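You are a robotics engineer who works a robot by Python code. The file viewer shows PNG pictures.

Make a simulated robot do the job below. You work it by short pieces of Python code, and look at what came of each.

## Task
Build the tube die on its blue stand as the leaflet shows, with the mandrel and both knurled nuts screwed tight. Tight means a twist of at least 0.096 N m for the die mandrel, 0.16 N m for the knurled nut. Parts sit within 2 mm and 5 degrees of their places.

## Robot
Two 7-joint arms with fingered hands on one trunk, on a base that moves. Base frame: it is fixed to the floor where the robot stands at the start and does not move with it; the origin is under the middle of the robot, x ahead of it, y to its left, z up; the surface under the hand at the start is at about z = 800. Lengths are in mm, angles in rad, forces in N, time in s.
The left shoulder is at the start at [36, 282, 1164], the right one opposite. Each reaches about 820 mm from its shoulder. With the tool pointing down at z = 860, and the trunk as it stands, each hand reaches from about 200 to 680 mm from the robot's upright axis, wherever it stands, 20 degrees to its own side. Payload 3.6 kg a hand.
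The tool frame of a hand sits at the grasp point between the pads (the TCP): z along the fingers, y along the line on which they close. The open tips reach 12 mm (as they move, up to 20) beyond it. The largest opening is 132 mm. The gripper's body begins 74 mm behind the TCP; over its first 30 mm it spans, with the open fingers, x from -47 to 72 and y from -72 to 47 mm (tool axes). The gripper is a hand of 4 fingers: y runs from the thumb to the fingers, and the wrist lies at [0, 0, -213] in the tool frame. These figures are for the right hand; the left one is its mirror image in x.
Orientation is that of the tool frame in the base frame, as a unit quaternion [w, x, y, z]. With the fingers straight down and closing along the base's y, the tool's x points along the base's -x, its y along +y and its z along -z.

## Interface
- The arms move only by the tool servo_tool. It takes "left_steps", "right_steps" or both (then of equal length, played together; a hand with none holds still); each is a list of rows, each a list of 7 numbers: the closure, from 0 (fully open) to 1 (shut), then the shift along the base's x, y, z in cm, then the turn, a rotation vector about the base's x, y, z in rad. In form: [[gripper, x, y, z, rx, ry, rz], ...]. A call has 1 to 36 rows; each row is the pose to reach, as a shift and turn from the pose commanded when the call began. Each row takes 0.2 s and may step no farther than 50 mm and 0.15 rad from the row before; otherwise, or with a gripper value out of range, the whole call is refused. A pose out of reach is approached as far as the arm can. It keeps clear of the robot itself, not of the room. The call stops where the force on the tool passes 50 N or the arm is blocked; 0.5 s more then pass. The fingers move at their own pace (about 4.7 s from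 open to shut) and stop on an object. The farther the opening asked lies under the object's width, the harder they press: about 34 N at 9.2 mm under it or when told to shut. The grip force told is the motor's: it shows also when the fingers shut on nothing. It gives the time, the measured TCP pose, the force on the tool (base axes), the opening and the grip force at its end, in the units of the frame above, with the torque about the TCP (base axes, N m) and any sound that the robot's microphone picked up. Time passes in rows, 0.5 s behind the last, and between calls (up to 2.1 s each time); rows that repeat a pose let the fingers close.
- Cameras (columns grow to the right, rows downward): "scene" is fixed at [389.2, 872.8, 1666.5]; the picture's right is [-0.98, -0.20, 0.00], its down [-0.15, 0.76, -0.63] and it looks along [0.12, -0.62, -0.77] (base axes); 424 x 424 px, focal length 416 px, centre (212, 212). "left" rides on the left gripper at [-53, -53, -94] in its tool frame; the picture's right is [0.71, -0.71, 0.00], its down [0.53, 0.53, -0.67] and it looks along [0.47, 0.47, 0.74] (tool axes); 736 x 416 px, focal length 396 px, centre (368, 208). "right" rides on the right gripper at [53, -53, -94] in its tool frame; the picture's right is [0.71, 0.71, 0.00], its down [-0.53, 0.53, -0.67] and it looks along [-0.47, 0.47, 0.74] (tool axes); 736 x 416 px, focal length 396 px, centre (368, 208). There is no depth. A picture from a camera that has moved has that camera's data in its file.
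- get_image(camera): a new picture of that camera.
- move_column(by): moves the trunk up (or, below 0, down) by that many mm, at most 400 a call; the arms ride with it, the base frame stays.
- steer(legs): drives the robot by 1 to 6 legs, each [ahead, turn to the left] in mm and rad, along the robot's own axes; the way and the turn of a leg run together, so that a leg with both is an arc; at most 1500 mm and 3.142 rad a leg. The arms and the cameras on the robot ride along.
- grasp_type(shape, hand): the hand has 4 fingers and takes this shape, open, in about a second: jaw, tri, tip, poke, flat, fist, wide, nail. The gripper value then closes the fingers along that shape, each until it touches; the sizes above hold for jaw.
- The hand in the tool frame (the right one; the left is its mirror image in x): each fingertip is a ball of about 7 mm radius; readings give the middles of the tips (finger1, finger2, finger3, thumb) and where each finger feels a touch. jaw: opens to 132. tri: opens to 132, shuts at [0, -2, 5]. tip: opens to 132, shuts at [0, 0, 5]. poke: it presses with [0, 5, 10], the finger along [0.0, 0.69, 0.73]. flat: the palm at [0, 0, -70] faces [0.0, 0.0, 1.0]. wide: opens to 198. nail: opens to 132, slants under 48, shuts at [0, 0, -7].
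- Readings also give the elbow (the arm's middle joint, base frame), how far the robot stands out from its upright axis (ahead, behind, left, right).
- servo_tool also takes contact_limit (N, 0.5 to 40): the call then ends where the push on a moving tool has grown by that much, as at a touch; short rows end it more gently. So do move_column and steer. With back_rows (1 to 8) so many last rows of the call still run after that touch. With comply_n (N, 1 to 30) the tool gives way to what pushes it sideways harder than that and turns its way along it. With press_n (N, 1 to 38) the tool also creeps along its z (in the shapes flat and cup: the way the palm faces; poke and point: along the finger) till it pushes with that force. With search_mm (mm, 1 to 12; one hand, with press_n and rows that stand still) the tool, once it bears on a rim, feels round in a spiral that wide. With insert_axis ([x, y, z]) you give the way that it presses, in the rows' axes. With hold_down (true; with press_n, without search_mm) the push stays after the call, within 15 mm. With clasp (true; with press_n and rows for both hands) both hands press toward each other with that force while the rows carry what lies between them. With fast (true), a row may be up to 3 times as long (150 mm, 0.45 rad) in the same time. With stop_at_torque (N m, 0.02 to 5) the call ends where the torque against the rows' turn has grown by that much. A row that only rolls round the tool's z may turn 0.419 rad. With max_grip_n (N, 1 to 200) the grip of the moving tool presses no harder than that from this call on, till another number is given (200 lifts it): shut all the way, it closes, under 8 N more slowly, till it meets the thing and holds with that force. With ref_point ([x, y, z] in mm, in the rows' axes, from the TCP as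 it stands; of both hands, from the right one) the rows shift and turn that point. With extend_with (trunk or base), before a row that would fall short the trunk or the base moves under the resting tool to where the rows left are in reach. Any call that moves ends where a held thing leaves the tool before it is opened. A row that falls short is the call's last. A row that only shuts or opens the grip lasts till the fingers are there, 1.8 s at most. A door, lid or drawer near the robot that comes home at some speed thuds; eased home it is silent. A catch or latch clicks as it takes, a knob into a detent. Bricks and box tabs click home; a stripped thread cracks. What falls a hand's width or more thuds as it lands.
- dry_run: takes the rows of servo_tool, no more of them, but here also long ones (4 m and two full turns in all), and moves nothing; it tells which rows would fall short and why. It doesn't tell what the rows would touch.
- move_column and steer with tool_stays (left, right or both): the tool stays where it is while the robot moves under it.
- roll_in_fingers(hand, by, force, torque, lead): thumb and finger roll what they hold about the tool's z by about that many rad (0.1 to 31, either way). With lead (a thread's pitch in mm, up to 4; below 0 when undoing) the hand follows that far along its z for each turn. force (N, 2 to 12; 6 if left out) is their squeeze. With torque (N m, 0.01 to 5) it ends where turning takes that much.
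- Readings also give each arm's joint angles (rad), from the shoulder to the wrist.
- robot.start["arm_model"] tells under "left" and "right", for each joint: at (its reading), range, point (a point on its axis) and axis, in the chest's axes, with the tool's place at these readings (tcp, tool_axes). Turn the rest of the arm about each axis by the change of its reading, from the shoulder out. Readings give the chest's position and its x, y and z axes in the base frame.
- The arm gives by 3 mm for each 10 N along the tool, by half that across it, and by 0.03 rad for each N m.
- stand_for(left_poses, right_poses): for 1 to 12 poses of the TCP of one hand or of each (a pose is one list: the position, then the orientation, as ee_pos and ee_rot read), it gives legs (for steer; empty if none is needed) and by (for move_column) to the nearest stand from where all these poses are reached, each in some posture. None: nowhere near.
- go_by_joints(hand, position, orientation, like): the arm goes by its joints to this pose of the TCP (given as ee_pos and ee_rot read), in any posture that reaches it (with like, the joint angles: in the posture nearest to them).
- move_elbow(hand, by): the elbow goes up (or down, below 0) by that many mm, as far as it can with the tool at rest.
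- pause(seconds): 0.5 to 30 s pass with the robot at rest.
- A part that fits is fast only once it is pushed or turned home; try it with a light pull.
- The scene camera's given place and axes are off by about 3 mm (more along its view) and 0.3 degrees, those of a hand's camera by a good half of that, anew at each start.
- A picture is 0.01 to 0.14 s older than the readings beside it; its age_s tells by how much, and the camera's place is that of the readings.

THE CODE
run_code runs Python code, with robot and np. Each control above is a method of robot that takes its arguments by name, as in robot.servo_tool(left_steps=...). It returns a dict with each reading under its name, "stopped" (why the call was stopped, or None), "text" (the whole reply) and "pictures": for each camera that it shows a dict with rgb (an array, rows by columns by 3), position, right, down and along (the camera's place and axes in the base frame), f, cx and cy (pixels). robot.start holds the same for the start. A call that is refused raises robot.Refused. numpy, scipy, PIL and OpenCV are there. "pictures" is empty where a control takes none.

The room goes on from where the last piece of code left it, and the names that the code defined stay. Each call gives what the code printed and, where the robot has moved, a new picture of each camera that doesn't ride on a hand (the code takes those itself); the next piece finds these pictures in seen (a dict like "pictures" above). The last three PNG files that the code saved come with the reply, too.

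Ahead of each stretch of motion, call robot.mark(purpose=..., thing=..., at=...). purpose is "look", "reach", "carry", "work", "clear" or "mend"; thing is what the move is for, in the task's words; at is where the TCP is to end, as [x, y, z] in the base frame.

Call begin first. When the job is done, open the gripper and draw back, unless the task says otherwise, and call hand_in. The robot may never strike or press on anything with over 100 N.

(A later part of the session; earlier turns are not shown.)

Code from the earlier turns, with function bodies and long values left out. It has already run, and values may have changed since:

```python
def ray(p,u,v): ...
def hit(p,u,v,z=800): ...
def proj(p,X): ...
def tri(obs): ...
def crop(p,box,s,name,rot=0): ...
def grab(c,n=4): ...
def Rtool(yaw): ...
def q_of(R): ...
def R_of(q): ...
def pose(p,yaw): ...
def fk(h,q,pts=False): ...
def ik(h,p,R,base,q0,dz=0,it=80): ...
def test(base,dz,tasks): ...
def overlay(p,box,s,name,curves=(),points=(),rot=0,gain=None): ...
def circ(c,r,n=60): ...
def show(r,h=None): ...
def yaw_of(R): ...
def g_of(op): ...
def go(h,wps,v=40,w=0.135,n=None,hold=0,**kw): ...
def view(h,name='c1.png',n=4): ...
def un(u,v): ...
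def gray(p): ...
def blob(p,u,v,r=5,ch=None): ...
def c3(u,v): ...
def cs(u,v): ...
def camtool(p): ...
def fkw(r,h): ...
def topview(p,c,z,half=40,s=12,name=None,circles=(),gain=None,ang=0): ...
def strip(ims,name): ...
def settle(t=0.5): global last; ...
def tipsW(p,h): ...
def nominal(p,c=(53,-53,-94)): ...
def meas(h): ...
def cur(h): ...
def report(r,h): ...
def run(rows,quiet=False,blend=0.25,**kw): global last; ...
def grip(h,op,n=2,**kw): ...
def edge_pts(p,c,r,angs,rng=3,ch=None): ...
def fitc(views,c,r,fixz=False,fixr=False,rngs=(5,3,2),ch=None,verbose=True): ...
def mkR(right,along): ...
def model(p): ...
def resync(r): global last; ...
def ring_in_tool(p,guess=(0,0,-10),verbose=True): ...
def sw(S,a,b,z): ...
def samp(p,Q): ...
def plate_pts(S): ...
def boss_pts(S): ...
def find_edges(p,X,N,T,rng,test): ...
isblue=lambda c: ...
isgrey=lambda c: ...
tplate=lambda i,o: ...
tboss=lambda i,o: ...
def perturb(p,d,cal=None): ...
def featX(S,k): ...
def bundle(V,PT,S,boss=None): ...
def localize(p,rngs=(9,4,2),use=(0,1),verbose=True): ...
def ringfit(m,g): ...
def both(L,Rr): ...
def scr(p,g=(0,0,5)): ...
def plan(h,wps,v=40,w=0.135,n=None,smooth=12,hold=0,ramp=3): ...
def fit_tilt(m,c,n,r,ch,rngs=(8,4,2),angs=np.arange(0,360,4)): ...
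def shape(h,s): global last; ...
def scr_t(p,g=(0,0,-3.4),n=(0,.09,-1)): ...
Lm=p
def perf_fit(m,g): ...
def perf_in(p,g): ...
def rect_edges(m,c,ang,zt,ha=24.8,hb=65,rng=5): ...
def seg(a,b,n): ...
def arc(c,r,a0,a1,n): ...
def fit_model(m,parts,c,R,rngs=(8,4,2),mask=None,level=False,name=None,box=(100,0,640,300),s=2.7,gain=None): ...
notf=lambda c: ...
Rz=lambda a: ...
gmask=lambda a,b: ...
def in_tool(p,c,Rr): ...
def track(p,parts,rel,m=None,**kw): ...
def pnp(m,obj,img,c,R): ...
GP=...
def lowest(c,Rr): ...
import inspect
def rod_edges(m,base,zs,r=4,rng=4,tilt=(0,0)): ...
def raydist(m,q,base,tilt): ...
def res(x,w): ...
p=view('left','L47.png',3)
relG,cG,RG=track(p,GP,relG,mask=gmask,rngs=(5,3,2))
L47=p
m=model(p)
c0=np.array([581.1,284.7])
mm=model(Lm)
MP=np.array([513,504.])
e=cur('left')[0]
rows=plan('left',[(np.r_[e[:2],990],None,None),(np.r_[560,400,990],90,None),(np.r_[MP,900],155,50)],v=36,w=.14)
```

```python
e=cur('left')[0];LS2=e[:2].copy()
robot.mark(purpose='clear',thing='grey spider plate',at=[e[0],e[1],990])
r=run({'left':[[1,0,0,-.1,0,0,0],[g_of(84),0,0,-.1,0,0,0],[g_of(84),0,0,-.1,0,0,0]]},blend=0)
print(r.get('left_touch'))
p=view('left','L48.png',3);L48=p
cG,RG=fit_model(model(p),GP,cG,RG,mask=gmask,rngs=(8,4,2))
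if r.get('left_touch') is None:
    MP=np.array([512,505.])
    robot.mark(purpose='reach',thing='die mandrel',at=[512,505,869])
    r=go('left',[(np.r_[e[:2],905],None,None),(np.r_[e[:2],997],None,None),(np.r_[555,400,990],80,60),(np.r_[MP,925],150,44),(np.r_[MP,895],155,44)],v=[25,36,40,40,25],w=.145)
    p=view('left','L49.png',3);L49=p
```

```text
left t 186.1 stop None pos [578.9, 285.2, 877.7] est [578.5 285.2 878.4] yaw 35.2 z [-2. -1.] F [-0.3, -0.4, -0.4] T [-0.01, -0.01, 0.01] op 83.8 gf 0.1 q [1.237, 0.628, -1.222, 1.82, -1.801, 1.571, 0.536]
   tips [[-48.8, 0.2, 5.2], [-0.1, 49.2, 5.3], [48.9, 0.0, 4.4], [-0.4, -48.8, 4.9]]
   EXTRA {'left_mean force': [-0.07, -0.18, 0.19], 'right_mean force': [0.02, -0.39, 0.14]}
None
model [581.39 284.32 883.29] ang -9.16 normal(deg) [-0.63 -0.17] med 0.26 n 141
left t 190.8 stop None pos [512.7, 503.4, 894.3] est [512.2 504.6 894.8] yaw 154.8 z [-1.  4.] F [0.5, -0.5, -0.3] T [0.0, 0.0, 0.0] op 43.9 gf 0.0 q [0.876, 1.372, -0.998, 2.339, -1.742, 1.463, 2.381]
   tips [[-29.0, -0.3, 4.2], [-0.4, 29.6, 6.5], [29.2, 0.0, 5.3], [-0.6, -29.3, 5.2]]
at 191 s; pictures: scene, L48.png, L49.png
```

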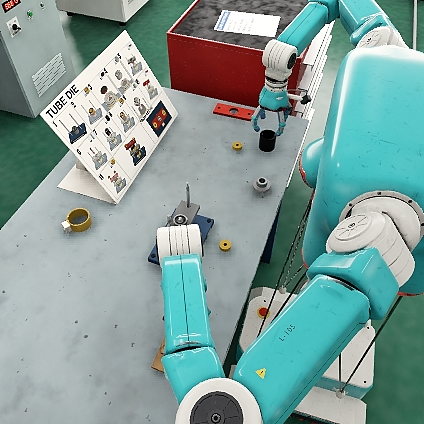

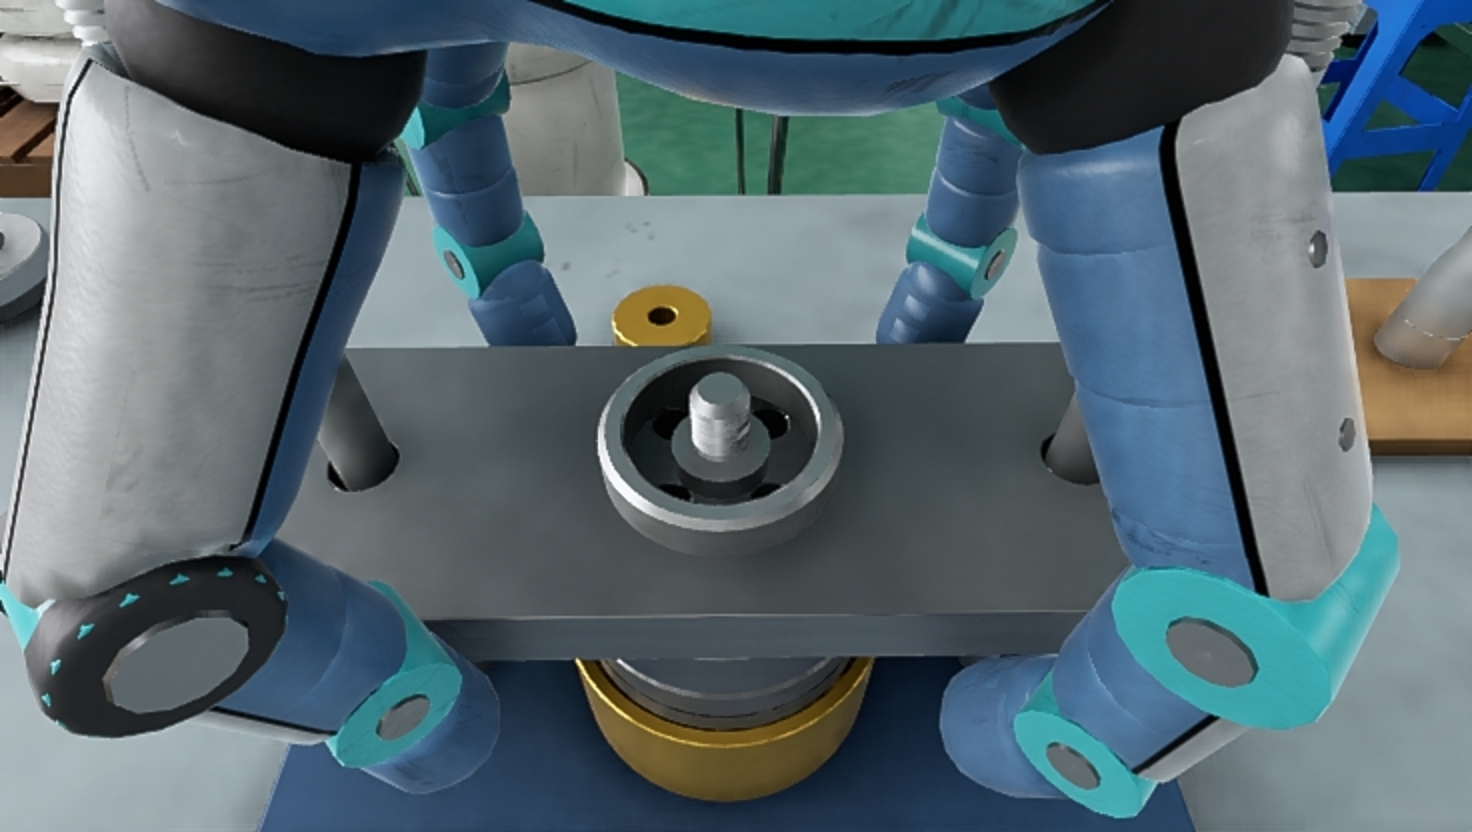

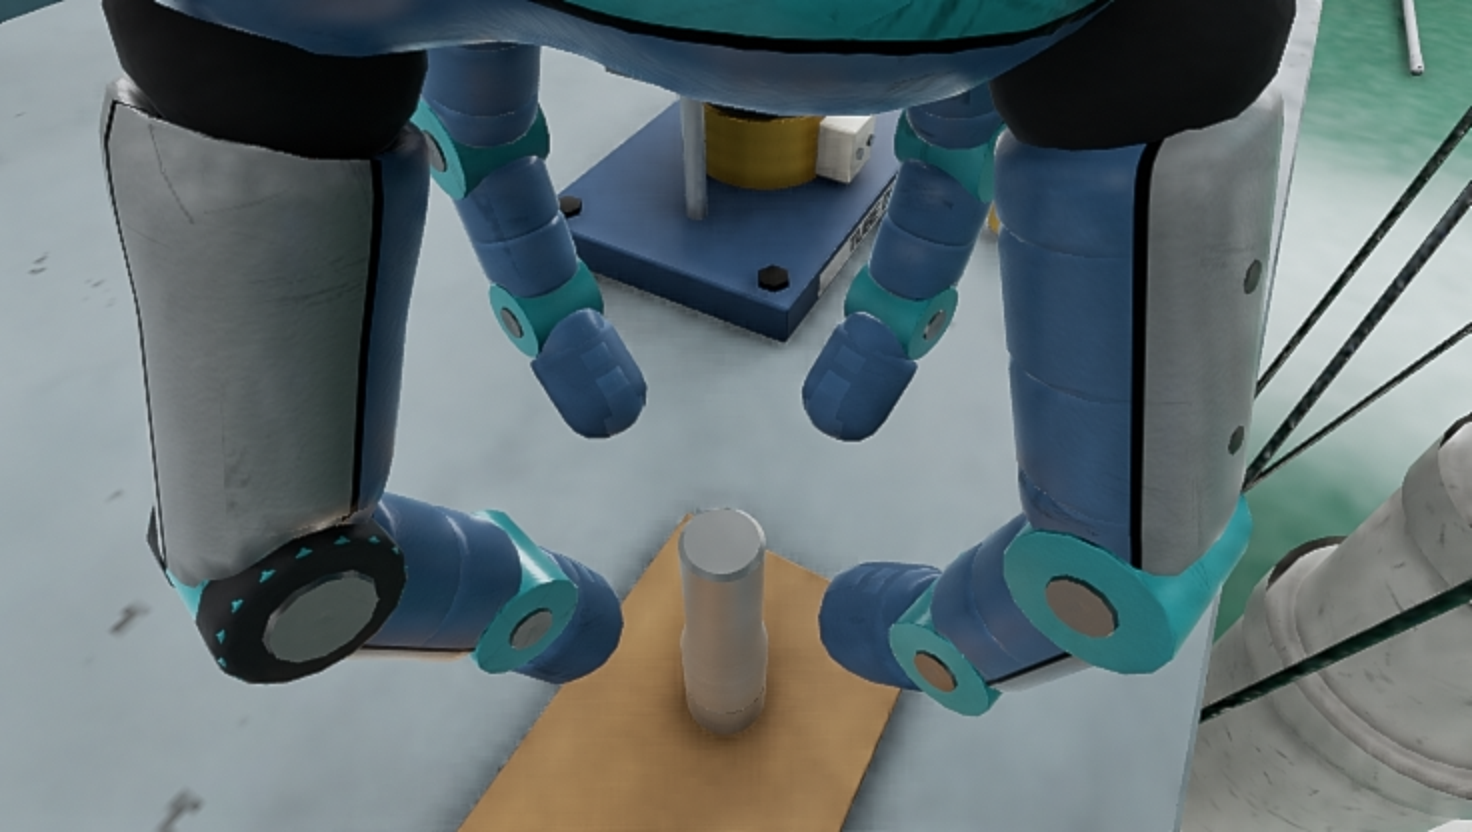

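```python
m=model(L49)
print(tri([(mm,*un(925,347)),(m,*un(722,541))]))
print(tri([(mm,*un(880,506)),(m,*un(725,700))]))
for z in (868,871,874): print(hit(m,*un(722,541),z))
print(hit(m,*un(725,700),807))
e,R=m['ee']
T=[e+R.apply(t) for t in ([-29,0,5],[0,29,5],[29,0,5],[0,-29,5])]
def sph(m,c,r):
    d=c-m['position'];d/=np.linalg.norm(d);u=np.cross(d,[0,0,1]);u/=np.linalg.norm(u);v=np.cross(d,u);t=np.linspace(0,2*np.pi,40)
    return c+r*(np.outer(np.cos(t),u)+np.outer(np.sin(t),v))
c=hit(m,*un(722,541),871)
overlay(m,(220,30,520,280),4,'o.png',[np.vstack([sph(m,t,7) for t in T]),circ(c-[0,0,1],8),circ(np.r_[c[:2],807],10),circ(np.r_[c[:2],819],10)],rot=180)
```

```text
(array([513.89, 504.78, 872.13]), [array([2.1, 1.4]), array([ 2.9, -1.8])])
(array([512.93, 504.59, 805.14]), [array([-0.2, -0.1]), array([-0.3,  0.2])])
[514.2  501.26 868.  ]
[513.48 503.07 871.  ]
[512.76 504.87 874.  ]
[512.75 505.44 807.  ]
at 191 s; pictures: o.png
```

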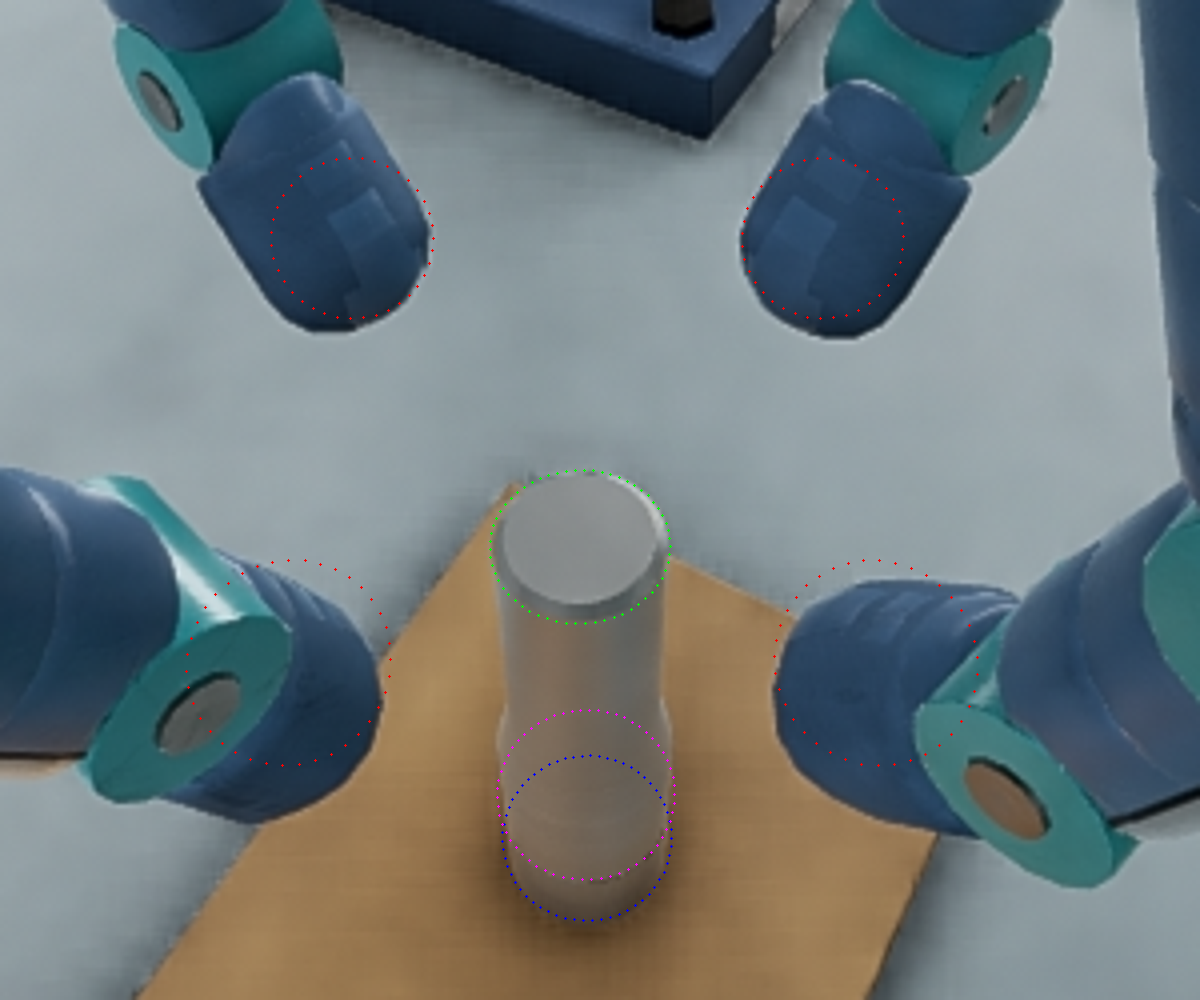

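```python
r=go('left',[((513.6,502.6,868),155,28)],v=10)
p=view('left','L50.png',3);L50=p;m=model(p);e,R=m['ee']
x=fitc([(m,None),(model(L49),None)],[513.4,503.3,870],8,rngs=(6,3,2))
print(R.inv().apply(x[:3]-e))
```

```text
left t 192.1 stop None pos [513.9, 502.3, 868.5] est [513.7 502.5 868.1] yaw 154.8 z [-1.  4.] F [0.6, -1.1, 0.0] T [0.01, -0.01, 0.0] op 26.6 gf 0.1 q [0.833, 1.326, -1.035, 2.309, -1.824, 1.438, 2.382]
   tips [[-18.8, 0.8, 5.2], [-0.4, 19.7, 5.4], [18.6, -0.7, 4.9], [-0.5, -20.5, 4.6]]
fit [517.08 495.48 860.43   8.74] med 0.27 n 195
[6.07 4.95 7.69]
at 192 s; pictures: scene, L50.png
```

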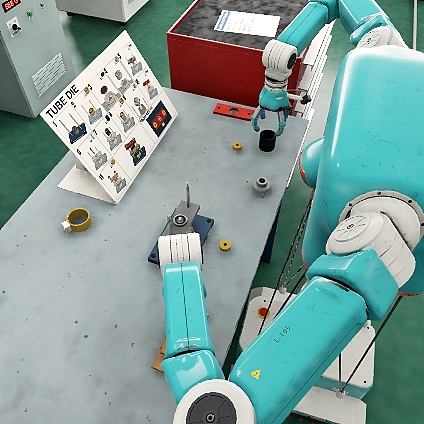

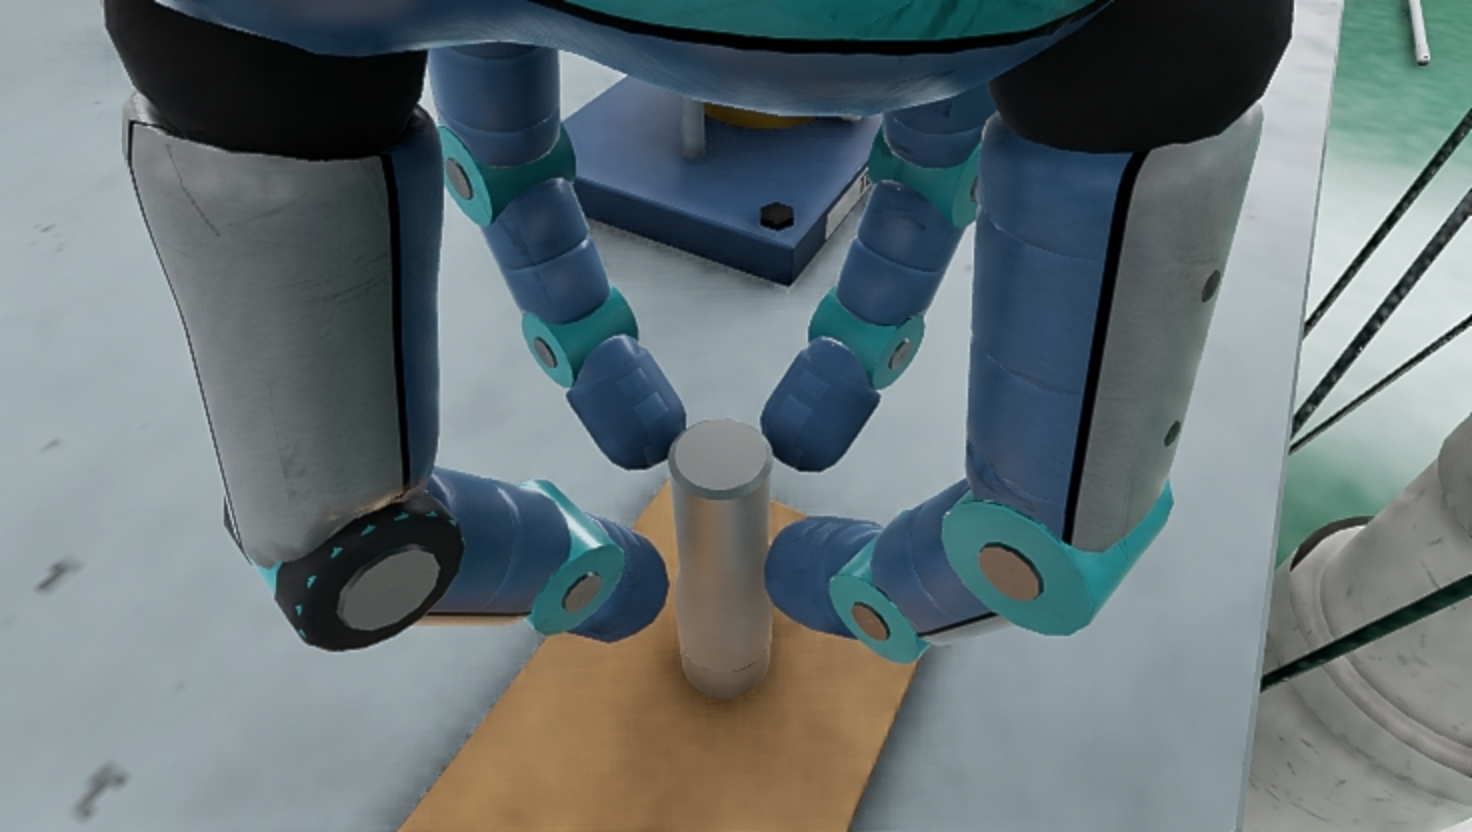

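```python
for q,(u,v),(uf,vf) in ((L49,(722,541),(724,737)),(L50,(721,453),(725,699))):
    m=model(q);e,R=m['ee'];cd=(m['position']-e)*[1,1,0];cd/=np.linalg.norm(cd)
    print([hit(m,*un(u,v),z).round(1) for z in (869,871,873)],[(hit(m,*un(uf,vf),z)-10*cd).round(1) for z in (806,808)],cd)
x=fitc([(m,None)],hit(m,*un(721,458),870),8,fixr=True,rngs=(3,2))
overlay(m,(280,50,460,240),6,'o.png',[circ(x[:3],8)],rot=180)
```

```text
[array([514. , 501.9, 869. ]), array([513.5, 503.1, 871. ]), array([513. , 504.3, 873. ])] [array([513.7, 503.9, 806. ]), array([513.5, 504.6, 808. ])] [-0.36  0.93  0.  ]
[array([514.8, 501. , 869. ]), array([514.2, 502.6, 871. ]), array([513.6, 504.1, 873. ])] [array([514. , 503.6, 806. ]), array([513.7, 504.3, 808. ])] [-0.36  0.93  0.  ]
fit [514.42 502.12 869.3    8.  ] med 0.18 n 115
at 192 s; pictures: o.png
```

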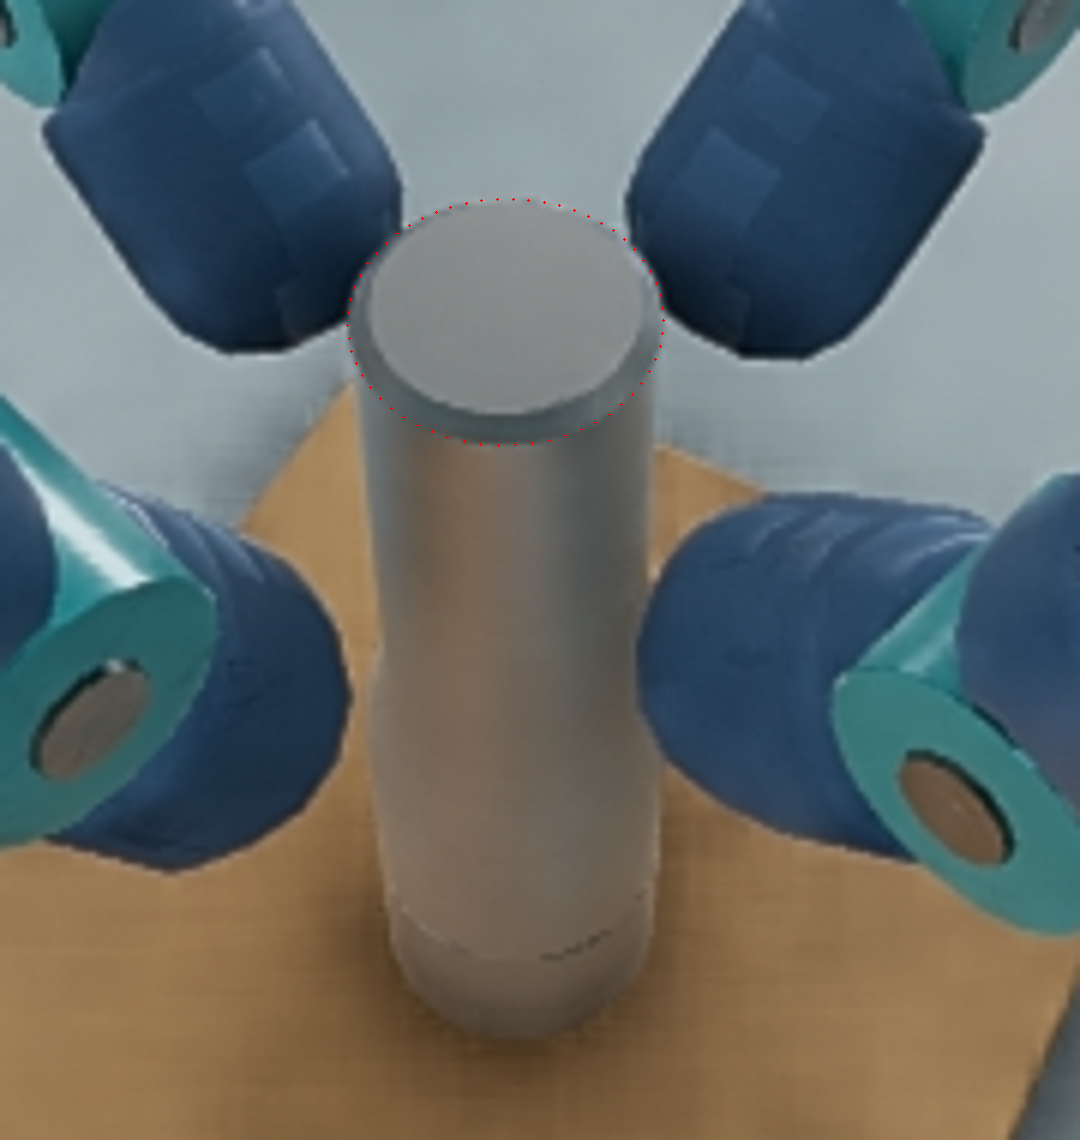

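```python
r=run({'left':[[g_of(24),.05,-.08,0,0,0,0],[1,.05,-.08,0,0,0,0],[1,.05,-.08,0,0,0,0],[1,.05,-.08,0,0,0,0]]},blend=0,max_grip_n=22)
p=view('left','L51.png',3);L51=p
if r['left_grasp_force']>15 and np.linalg.norm(r['left_ft_force'])<4:
    robot.mark(purpose='carry',thing='die mandrel',at=[578.5,285.2,958])
    e=cur('left')[0]
    r=go('left',[(e+[0,0,24],None,None)],v=7,contact_limit=6)
    p=view('left','L52.png',3);L52=p
```

```text
left t 193.8 stop None pos [515.3, 502.0, 867.0] est [514.2 501.7 868.1] yaw 154.8 z [-1.  6.] F [0.0, -0.6, -0.6] T [-0.03, 0.02, -0.01] op 12.4 gf 16.2 q [0.833, 1.325, -1.035, 2.306, -1.824, 1.438, 2.381]
   tips [[-12.0, -0.1, 4.7], [-0.1, 12.0, 3.8], [12.2, 0.0, 4.3], [0.0, -11.4, 4.8]]
   EXTRA {'left_mean force': [-0.42, 0.14, 0.26], 'left_touch': [[-8.3, 0.1, 5.3], [-0.2, 8.1, 4.0], [8.4, -0.1, 3.8], [-0.4, -7.8, 5.2]], 'right_mean force': [0.26, -0.04, -0.11]}
left t 195.4 stop None pos [514.7, 503.2, 891.0] est [514.3 502.1 891.8] yaw 154.7 z [-1.  6.] F [-0.3, 0.0, -0.5] T [0.01, 0.02, 0.07] op 12.6 gf 21.7 q [0.885, 1.36, -1.019, 2.334, -1.754, 1.457, 2.388]
   tips [[-11.1, 0.5, 5.0], [-0.1, 12.0, 3.8], [11.3, 0.4, 4.1], [0.4, -11.3, 3.4]]
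   EXTRA {'left_touch': [[-8.1, 0.5, 5.2], [0.1, 7.7, 4.4], [8.0, 0.0, 4.0], [-0.2, -7.4, 5.0]]}
at 195 s; pictures: scene, L51.png, L52.png
```

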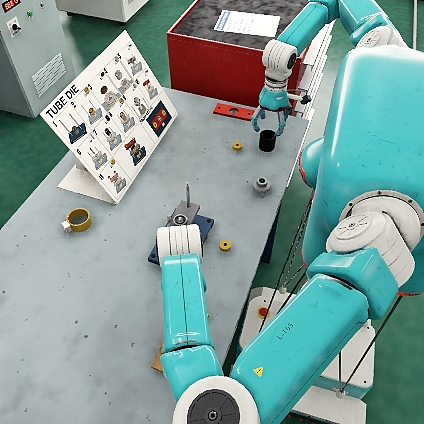

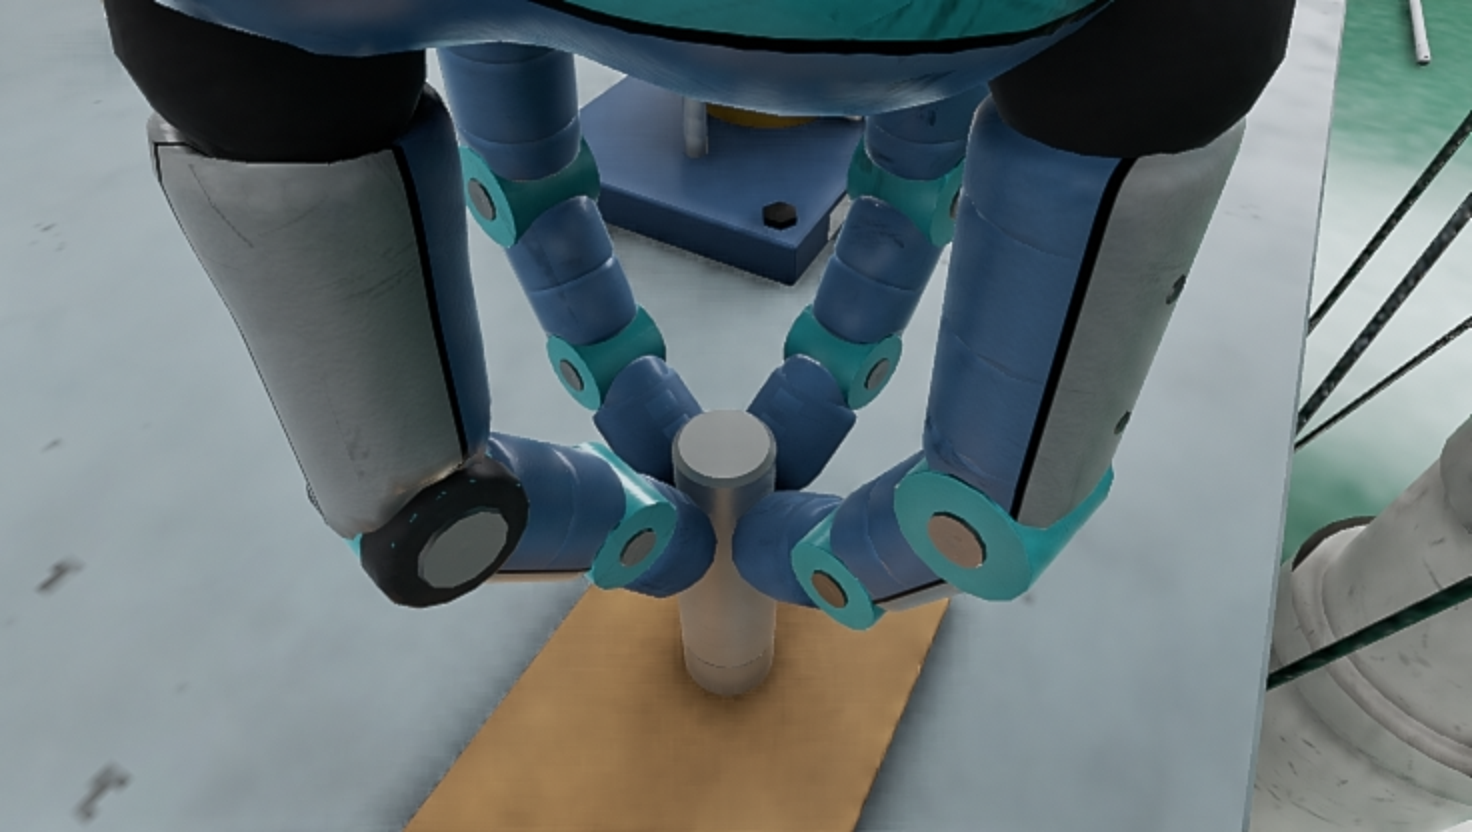

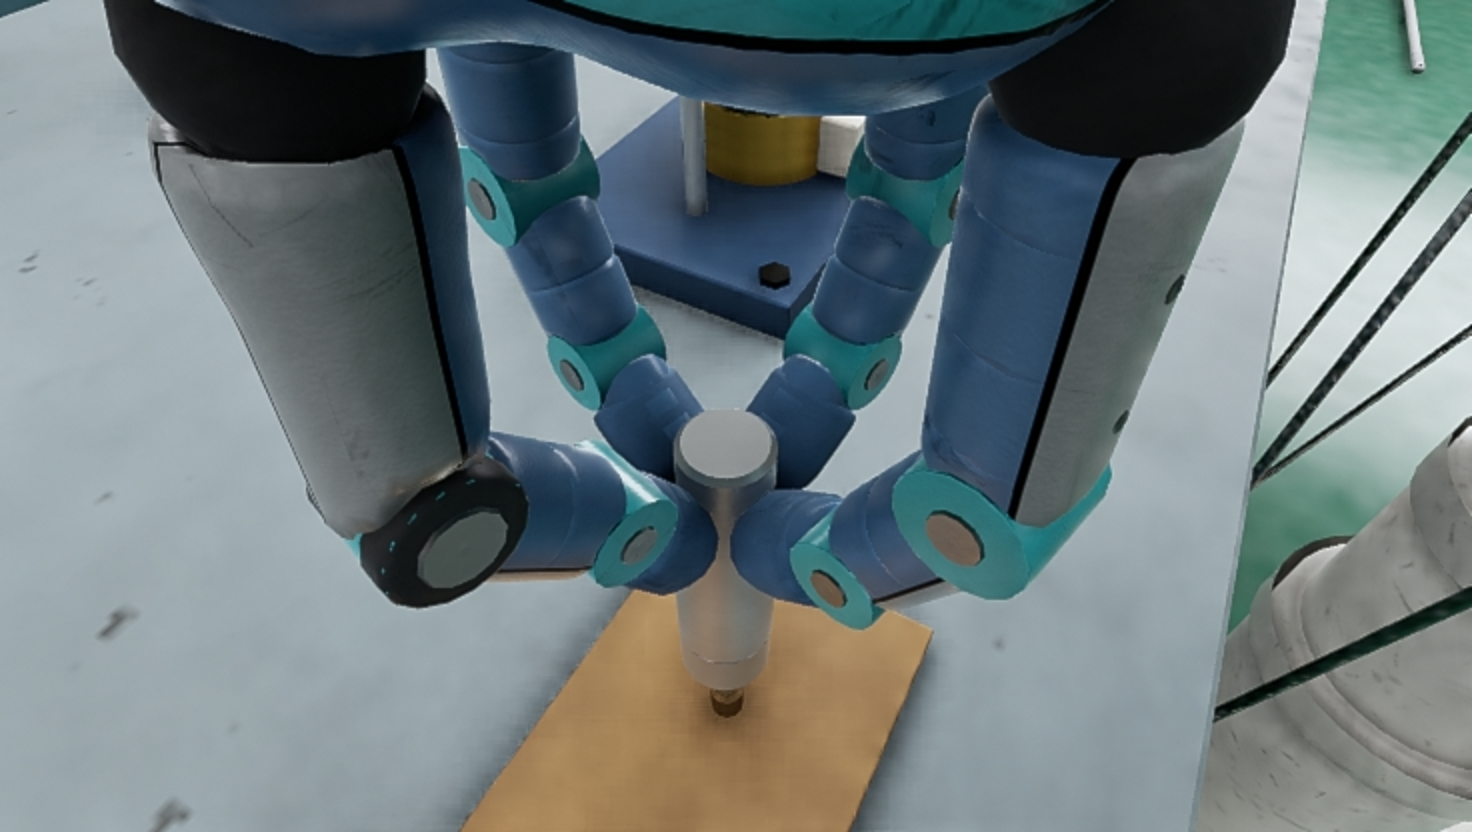

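```python
r=go('left',[((516,490,925),None,None),((535,330,988),160,None),((572,290,988),160,None),(np.r_[LS2,970],160,None)],v=[20,26,22,10])
print(r["left joints allow a turn about the tool's z of"])
p=view('left','L53.png',4);L53=p;m=model(p);e,R=m['ee']
def on_plane(m,u,v,ax,val):
    e,R=m['ee'];o=R.inv().apply(m['position']-e);d=R.inv().apply(ray(m,*un(u,v)));return o+d*(val-o[ax])/d[ax]
print(on_plane(m,957,538,1,-10),on_plane(m,825,587,1,-8))
crop(p,(290,0,460,130),8,'a.png',180)
```

```text
left t 199.2 stop None pos [578.8, 285.4, 969.0] est [578.6 285.2 969.8] yaw 160.0 z [ 2. -2.] F [0.5, 0.4, -0.6] T [0.01, 0.0, -0.03] op 12.5 gf 22.4 q [1.358, 0.672, -1.087, 1.869, -1.641, 1.705, 2.751]
   tips [[-11.1, 0.5, 5.0], [-0.1, 12.0, 3.8], [11.3, 0.4, 4.1], [0.4, -11.3, 3.4]]
   EXTRA {'left_touch': [[-8.6, -0.2, 5.0], [0.3, 8.1, 3.9], [7.9, -0.5, 4.2], [-0.4, -7.6, 5.5]]}
[5.76, -0.175]
[-40.65 -10.   -34.77] [-26.45  -8.    -6.08]
at 199 s; pictures: scene, L53.png, a.png
```

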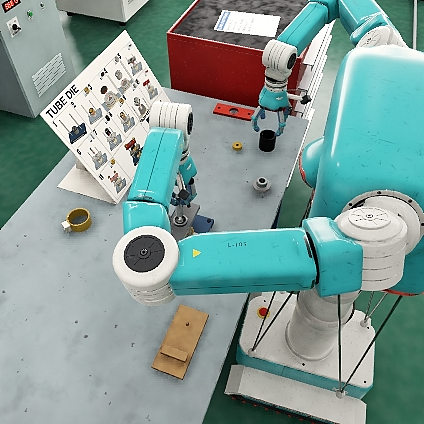

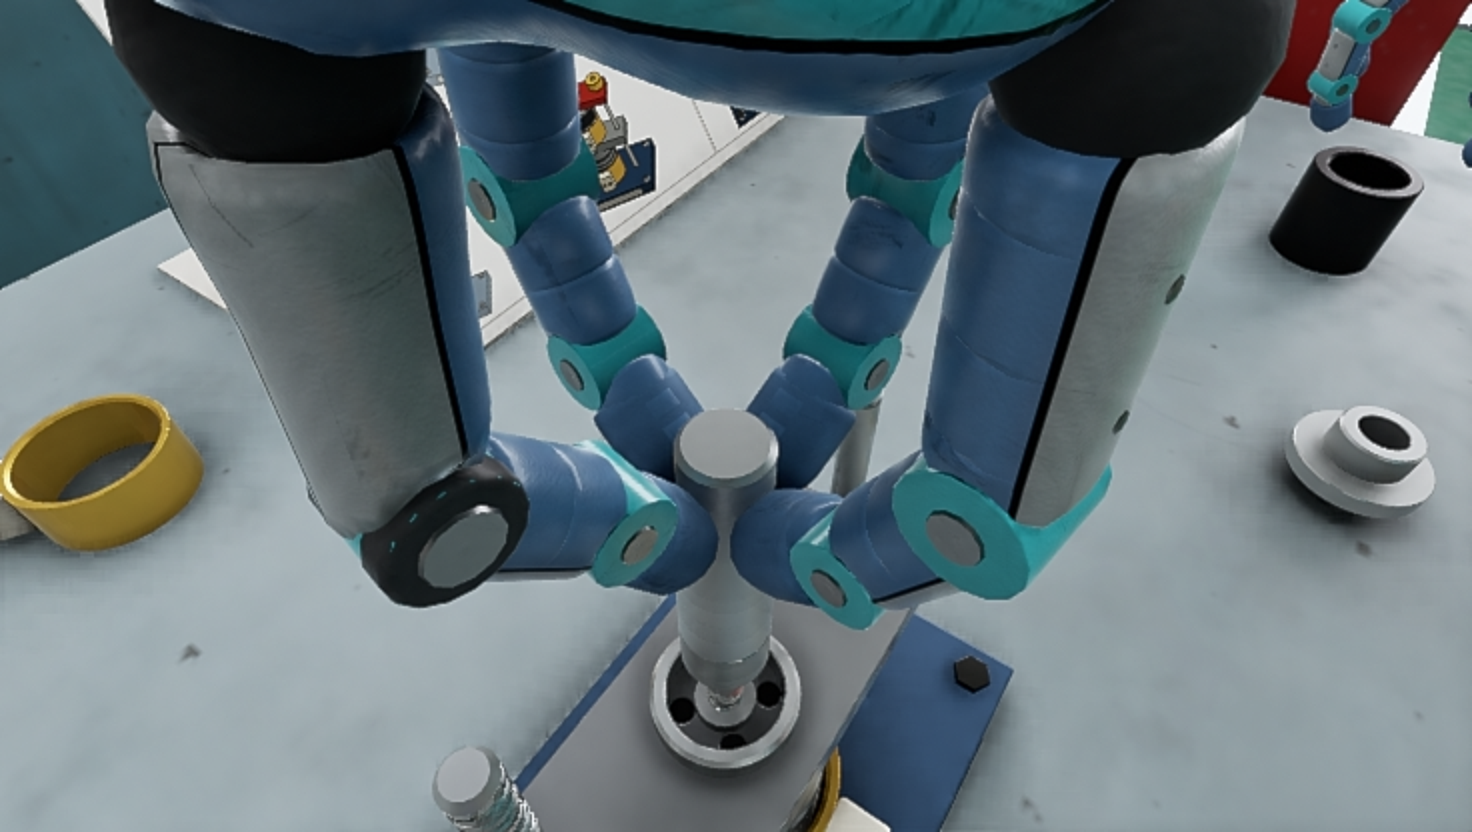

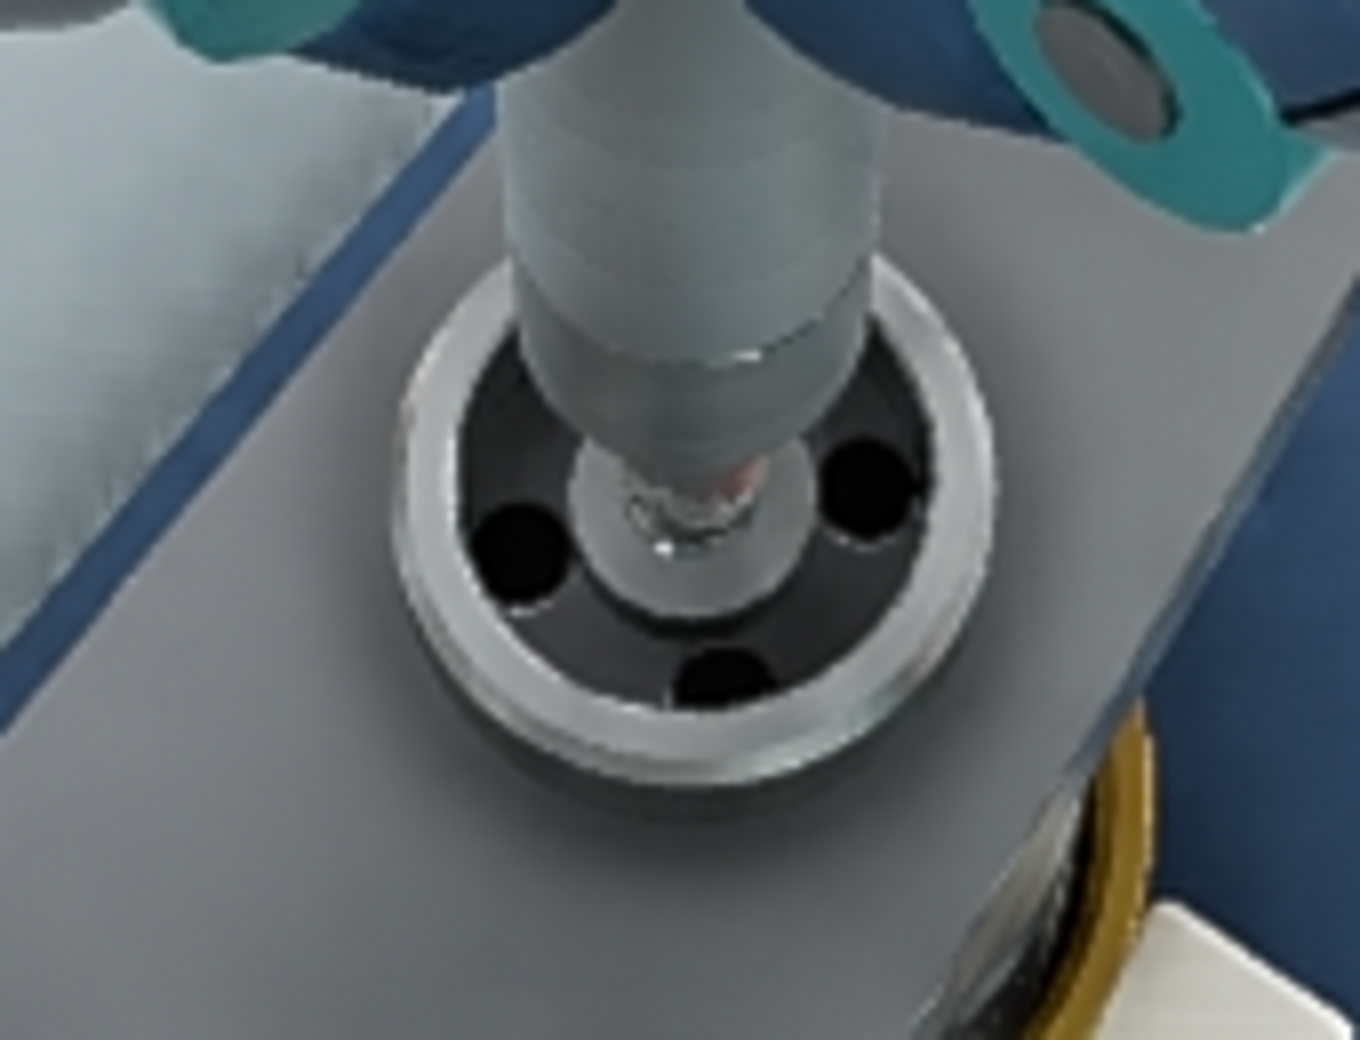

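```python
near=np.arange(-75,76,4)
def mand(q):
    m=model(q);e,R=m['ee']
    b=fitc([(m,near)],e+R.apply([-1,-1,60.5]),10,fixz=True,fixr=True,rngs=(4,2,1.5),verbose=False)
    t=fitc([(m,None)],e+R.apply([-1,-1,-5]),8,fixr=True,rngs=(4,2,1.5),verbose=False)
    print('bottom',b.round(2),R.inv().apply(b[:3]-e).round(2),'top',t.round(2),R.inv().apply(t[:3]-e).round(2));return b,t
for q in (L51,L52,L53): b,t=mand(q)
m=model(L53)
x1=fitc([(m,np.arange(-120,121,4))],hit(m,*un(726,694),890),17,fixr=True,rngs=(3,2,1.5))
x2=fitc([(m,np.arange(-110,111,4))],hit(m,*un(725,698),887),7,fixz=True,rngs=(2,1.5))
x3=fitc([(m,np.arange(-120,121,4))],hit(m,*un(726,694),890),17,fixz=True,rngs=(3,2,1.5))
overlay(m,(290,0,460,130),8,'a.png',[circ(b[:3],10),circ(x3[:3],x3[3]),circ(x2[:3],x2[3])],rot=180)
print('rod top',hit(m,*un(463,777),966))
```

```text
bottom [513.54 502.19 807.63  10.  ] [-0.73 -0.1  60.5 ] top [515.22 498.9  868.91   8.  ] [ 2.14  2.12 -0.79]
bottom [514.73 501.98 831.35  10.  ] [ 0.51  0.05 60.5 ] top [514.97 499.56 893.18   8.  ] [ 1.68  2.01 -1.34]
bottom [577.56 285.74 909.25  10.  ] [-1.2  -0.16 60.5 ] top [579.5  282.8  971.09   8.  ] [ 1.67  1.96 -1.34]
fit [578.37 287.32 891.4   17.  ] med 0.09 n 57
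fit [578.65 286.79 887.     7.13] med 0.09 n 56
fit [578.64 286.79 890.    17.14] med 0.09 n 57
rod top [587.75 338.27 966.  ]
at 199 s; pictures: a.png
```

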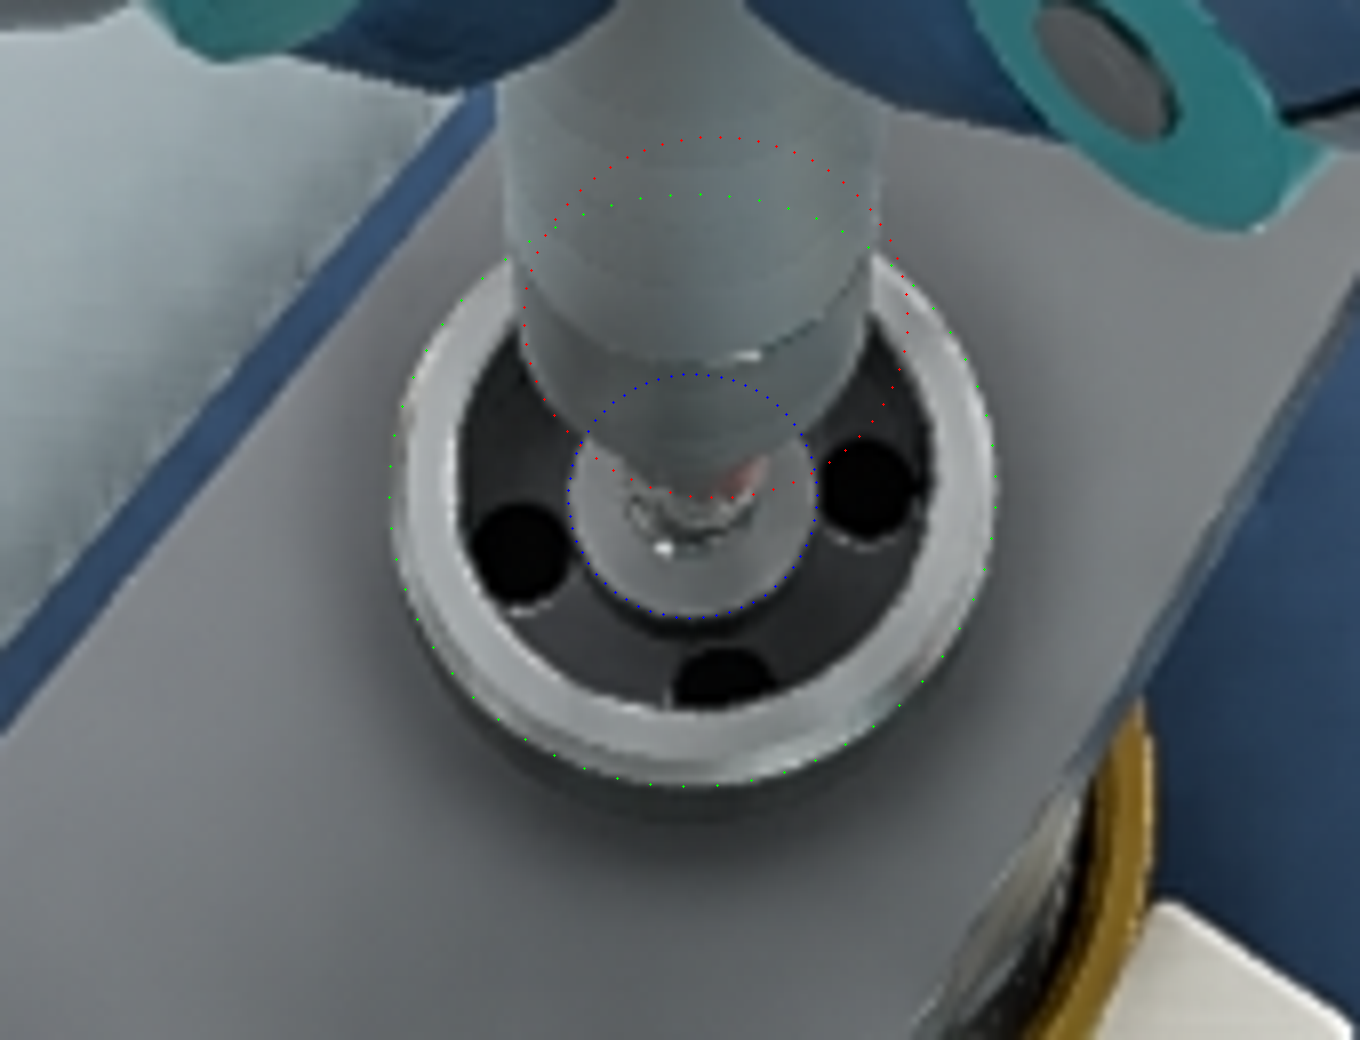

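```python
def mand(q):
    m=model(q);e,R=m['ee']
    b=fitc([(m,near)],e+R.apply([-.5,-1,60.5]),9.1,fixz=True,rngs=(3,2,1.5),verbose=False)
    t=fitc([(m,None)],e+R.apply([-1,-1,-6]),7.7,fixz=True,rngs=(4,2,1.5),verbose=False)
    print('bottom',b.round(2),R.inv().apply(b[:3]-e).round(2),'top',t.round(2),R.inv().apply(t[:3]-e).round(2));return b,t
for q in (L51,L52,L53): b,t=mand(q)
e,R=L53['ee'];print(R.inv().apply(x2[:3]-e))
```

```text
bottom [513.43 502.91 807.63   9.38] [-1.13 -0.71 60.5 ] top [513.64 502.93 874.13   7.55] [-1.   -0.87 -6.  ]
bottom [514.66 503.04 831.35   9.08] [-0.   -0.88 60.5 ] top [513.58 503.16 897.85   7.6 ] [-1.12 -0.67 -6.  ]
bottom [578.97 285.72 909.25   9.26] [ 0.13 -0.62 60.5 ] top [577.79 286.28 975.75   7.6 ] [-1.13 -0.72 -6.  ]
[-0.55 -1.52 82.75]
at 199 s; pictures: none, as the robot has not moved
```

```python
e=cur('left')[0];t=e[:2]+[-.3,.9]
r=go('left',[(np.r_[t,963],None,None),(np.r_[t,950],None,None)],v=[3,1.5],contact_limit=3)
p=view('left','L54.png',4);L54=p;m=model(p)
b,t=mand(p)
x3=fitc([(m,np.arange(-120,121,4))],x3[:3],17,fixz=True,rngs=(4,2,1.5))
crop(p,(290,20,460,150),8,'a.png',180)
```

```text
left t 202.5 stop None pos [577.1, 286.7, 947.7] est [578.  286.3 949.4] yaw 160.0 z [ 2. -2.] F [-0.6, -0.1, -1.6] T [0.01, -0.01, 0.04] op 12.6 gf 21.9 q [1.326, 0.667, -1.114, 1.869, -1.679, 1.679, 2.745]
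   tips [[-11.1, 0.5, 5.0], [-0.1, 12.0, 3.8], [11.3, 0.4, 4.1], [0.4, -11.3, 3.4]]
   EXTRA {'left_touch': [[-7.9, 0.2, 5.3], [-0.1, 8.2, 4.5], [7.8, 0.4, 4.1], [-0.2, -7.1, 4.8]]}
bottom [578.48 286.65 888.92   9.34] [ 0.26 -0.57 60.5 ] top [577.21 287.34 955.42   7.64] [-1.11 -0.73 -6.  ]
fit [577.61 287.79 890.    17.05] med 0.09 n 57
at 203 s; pictures: scene, L54.png, a.png
```

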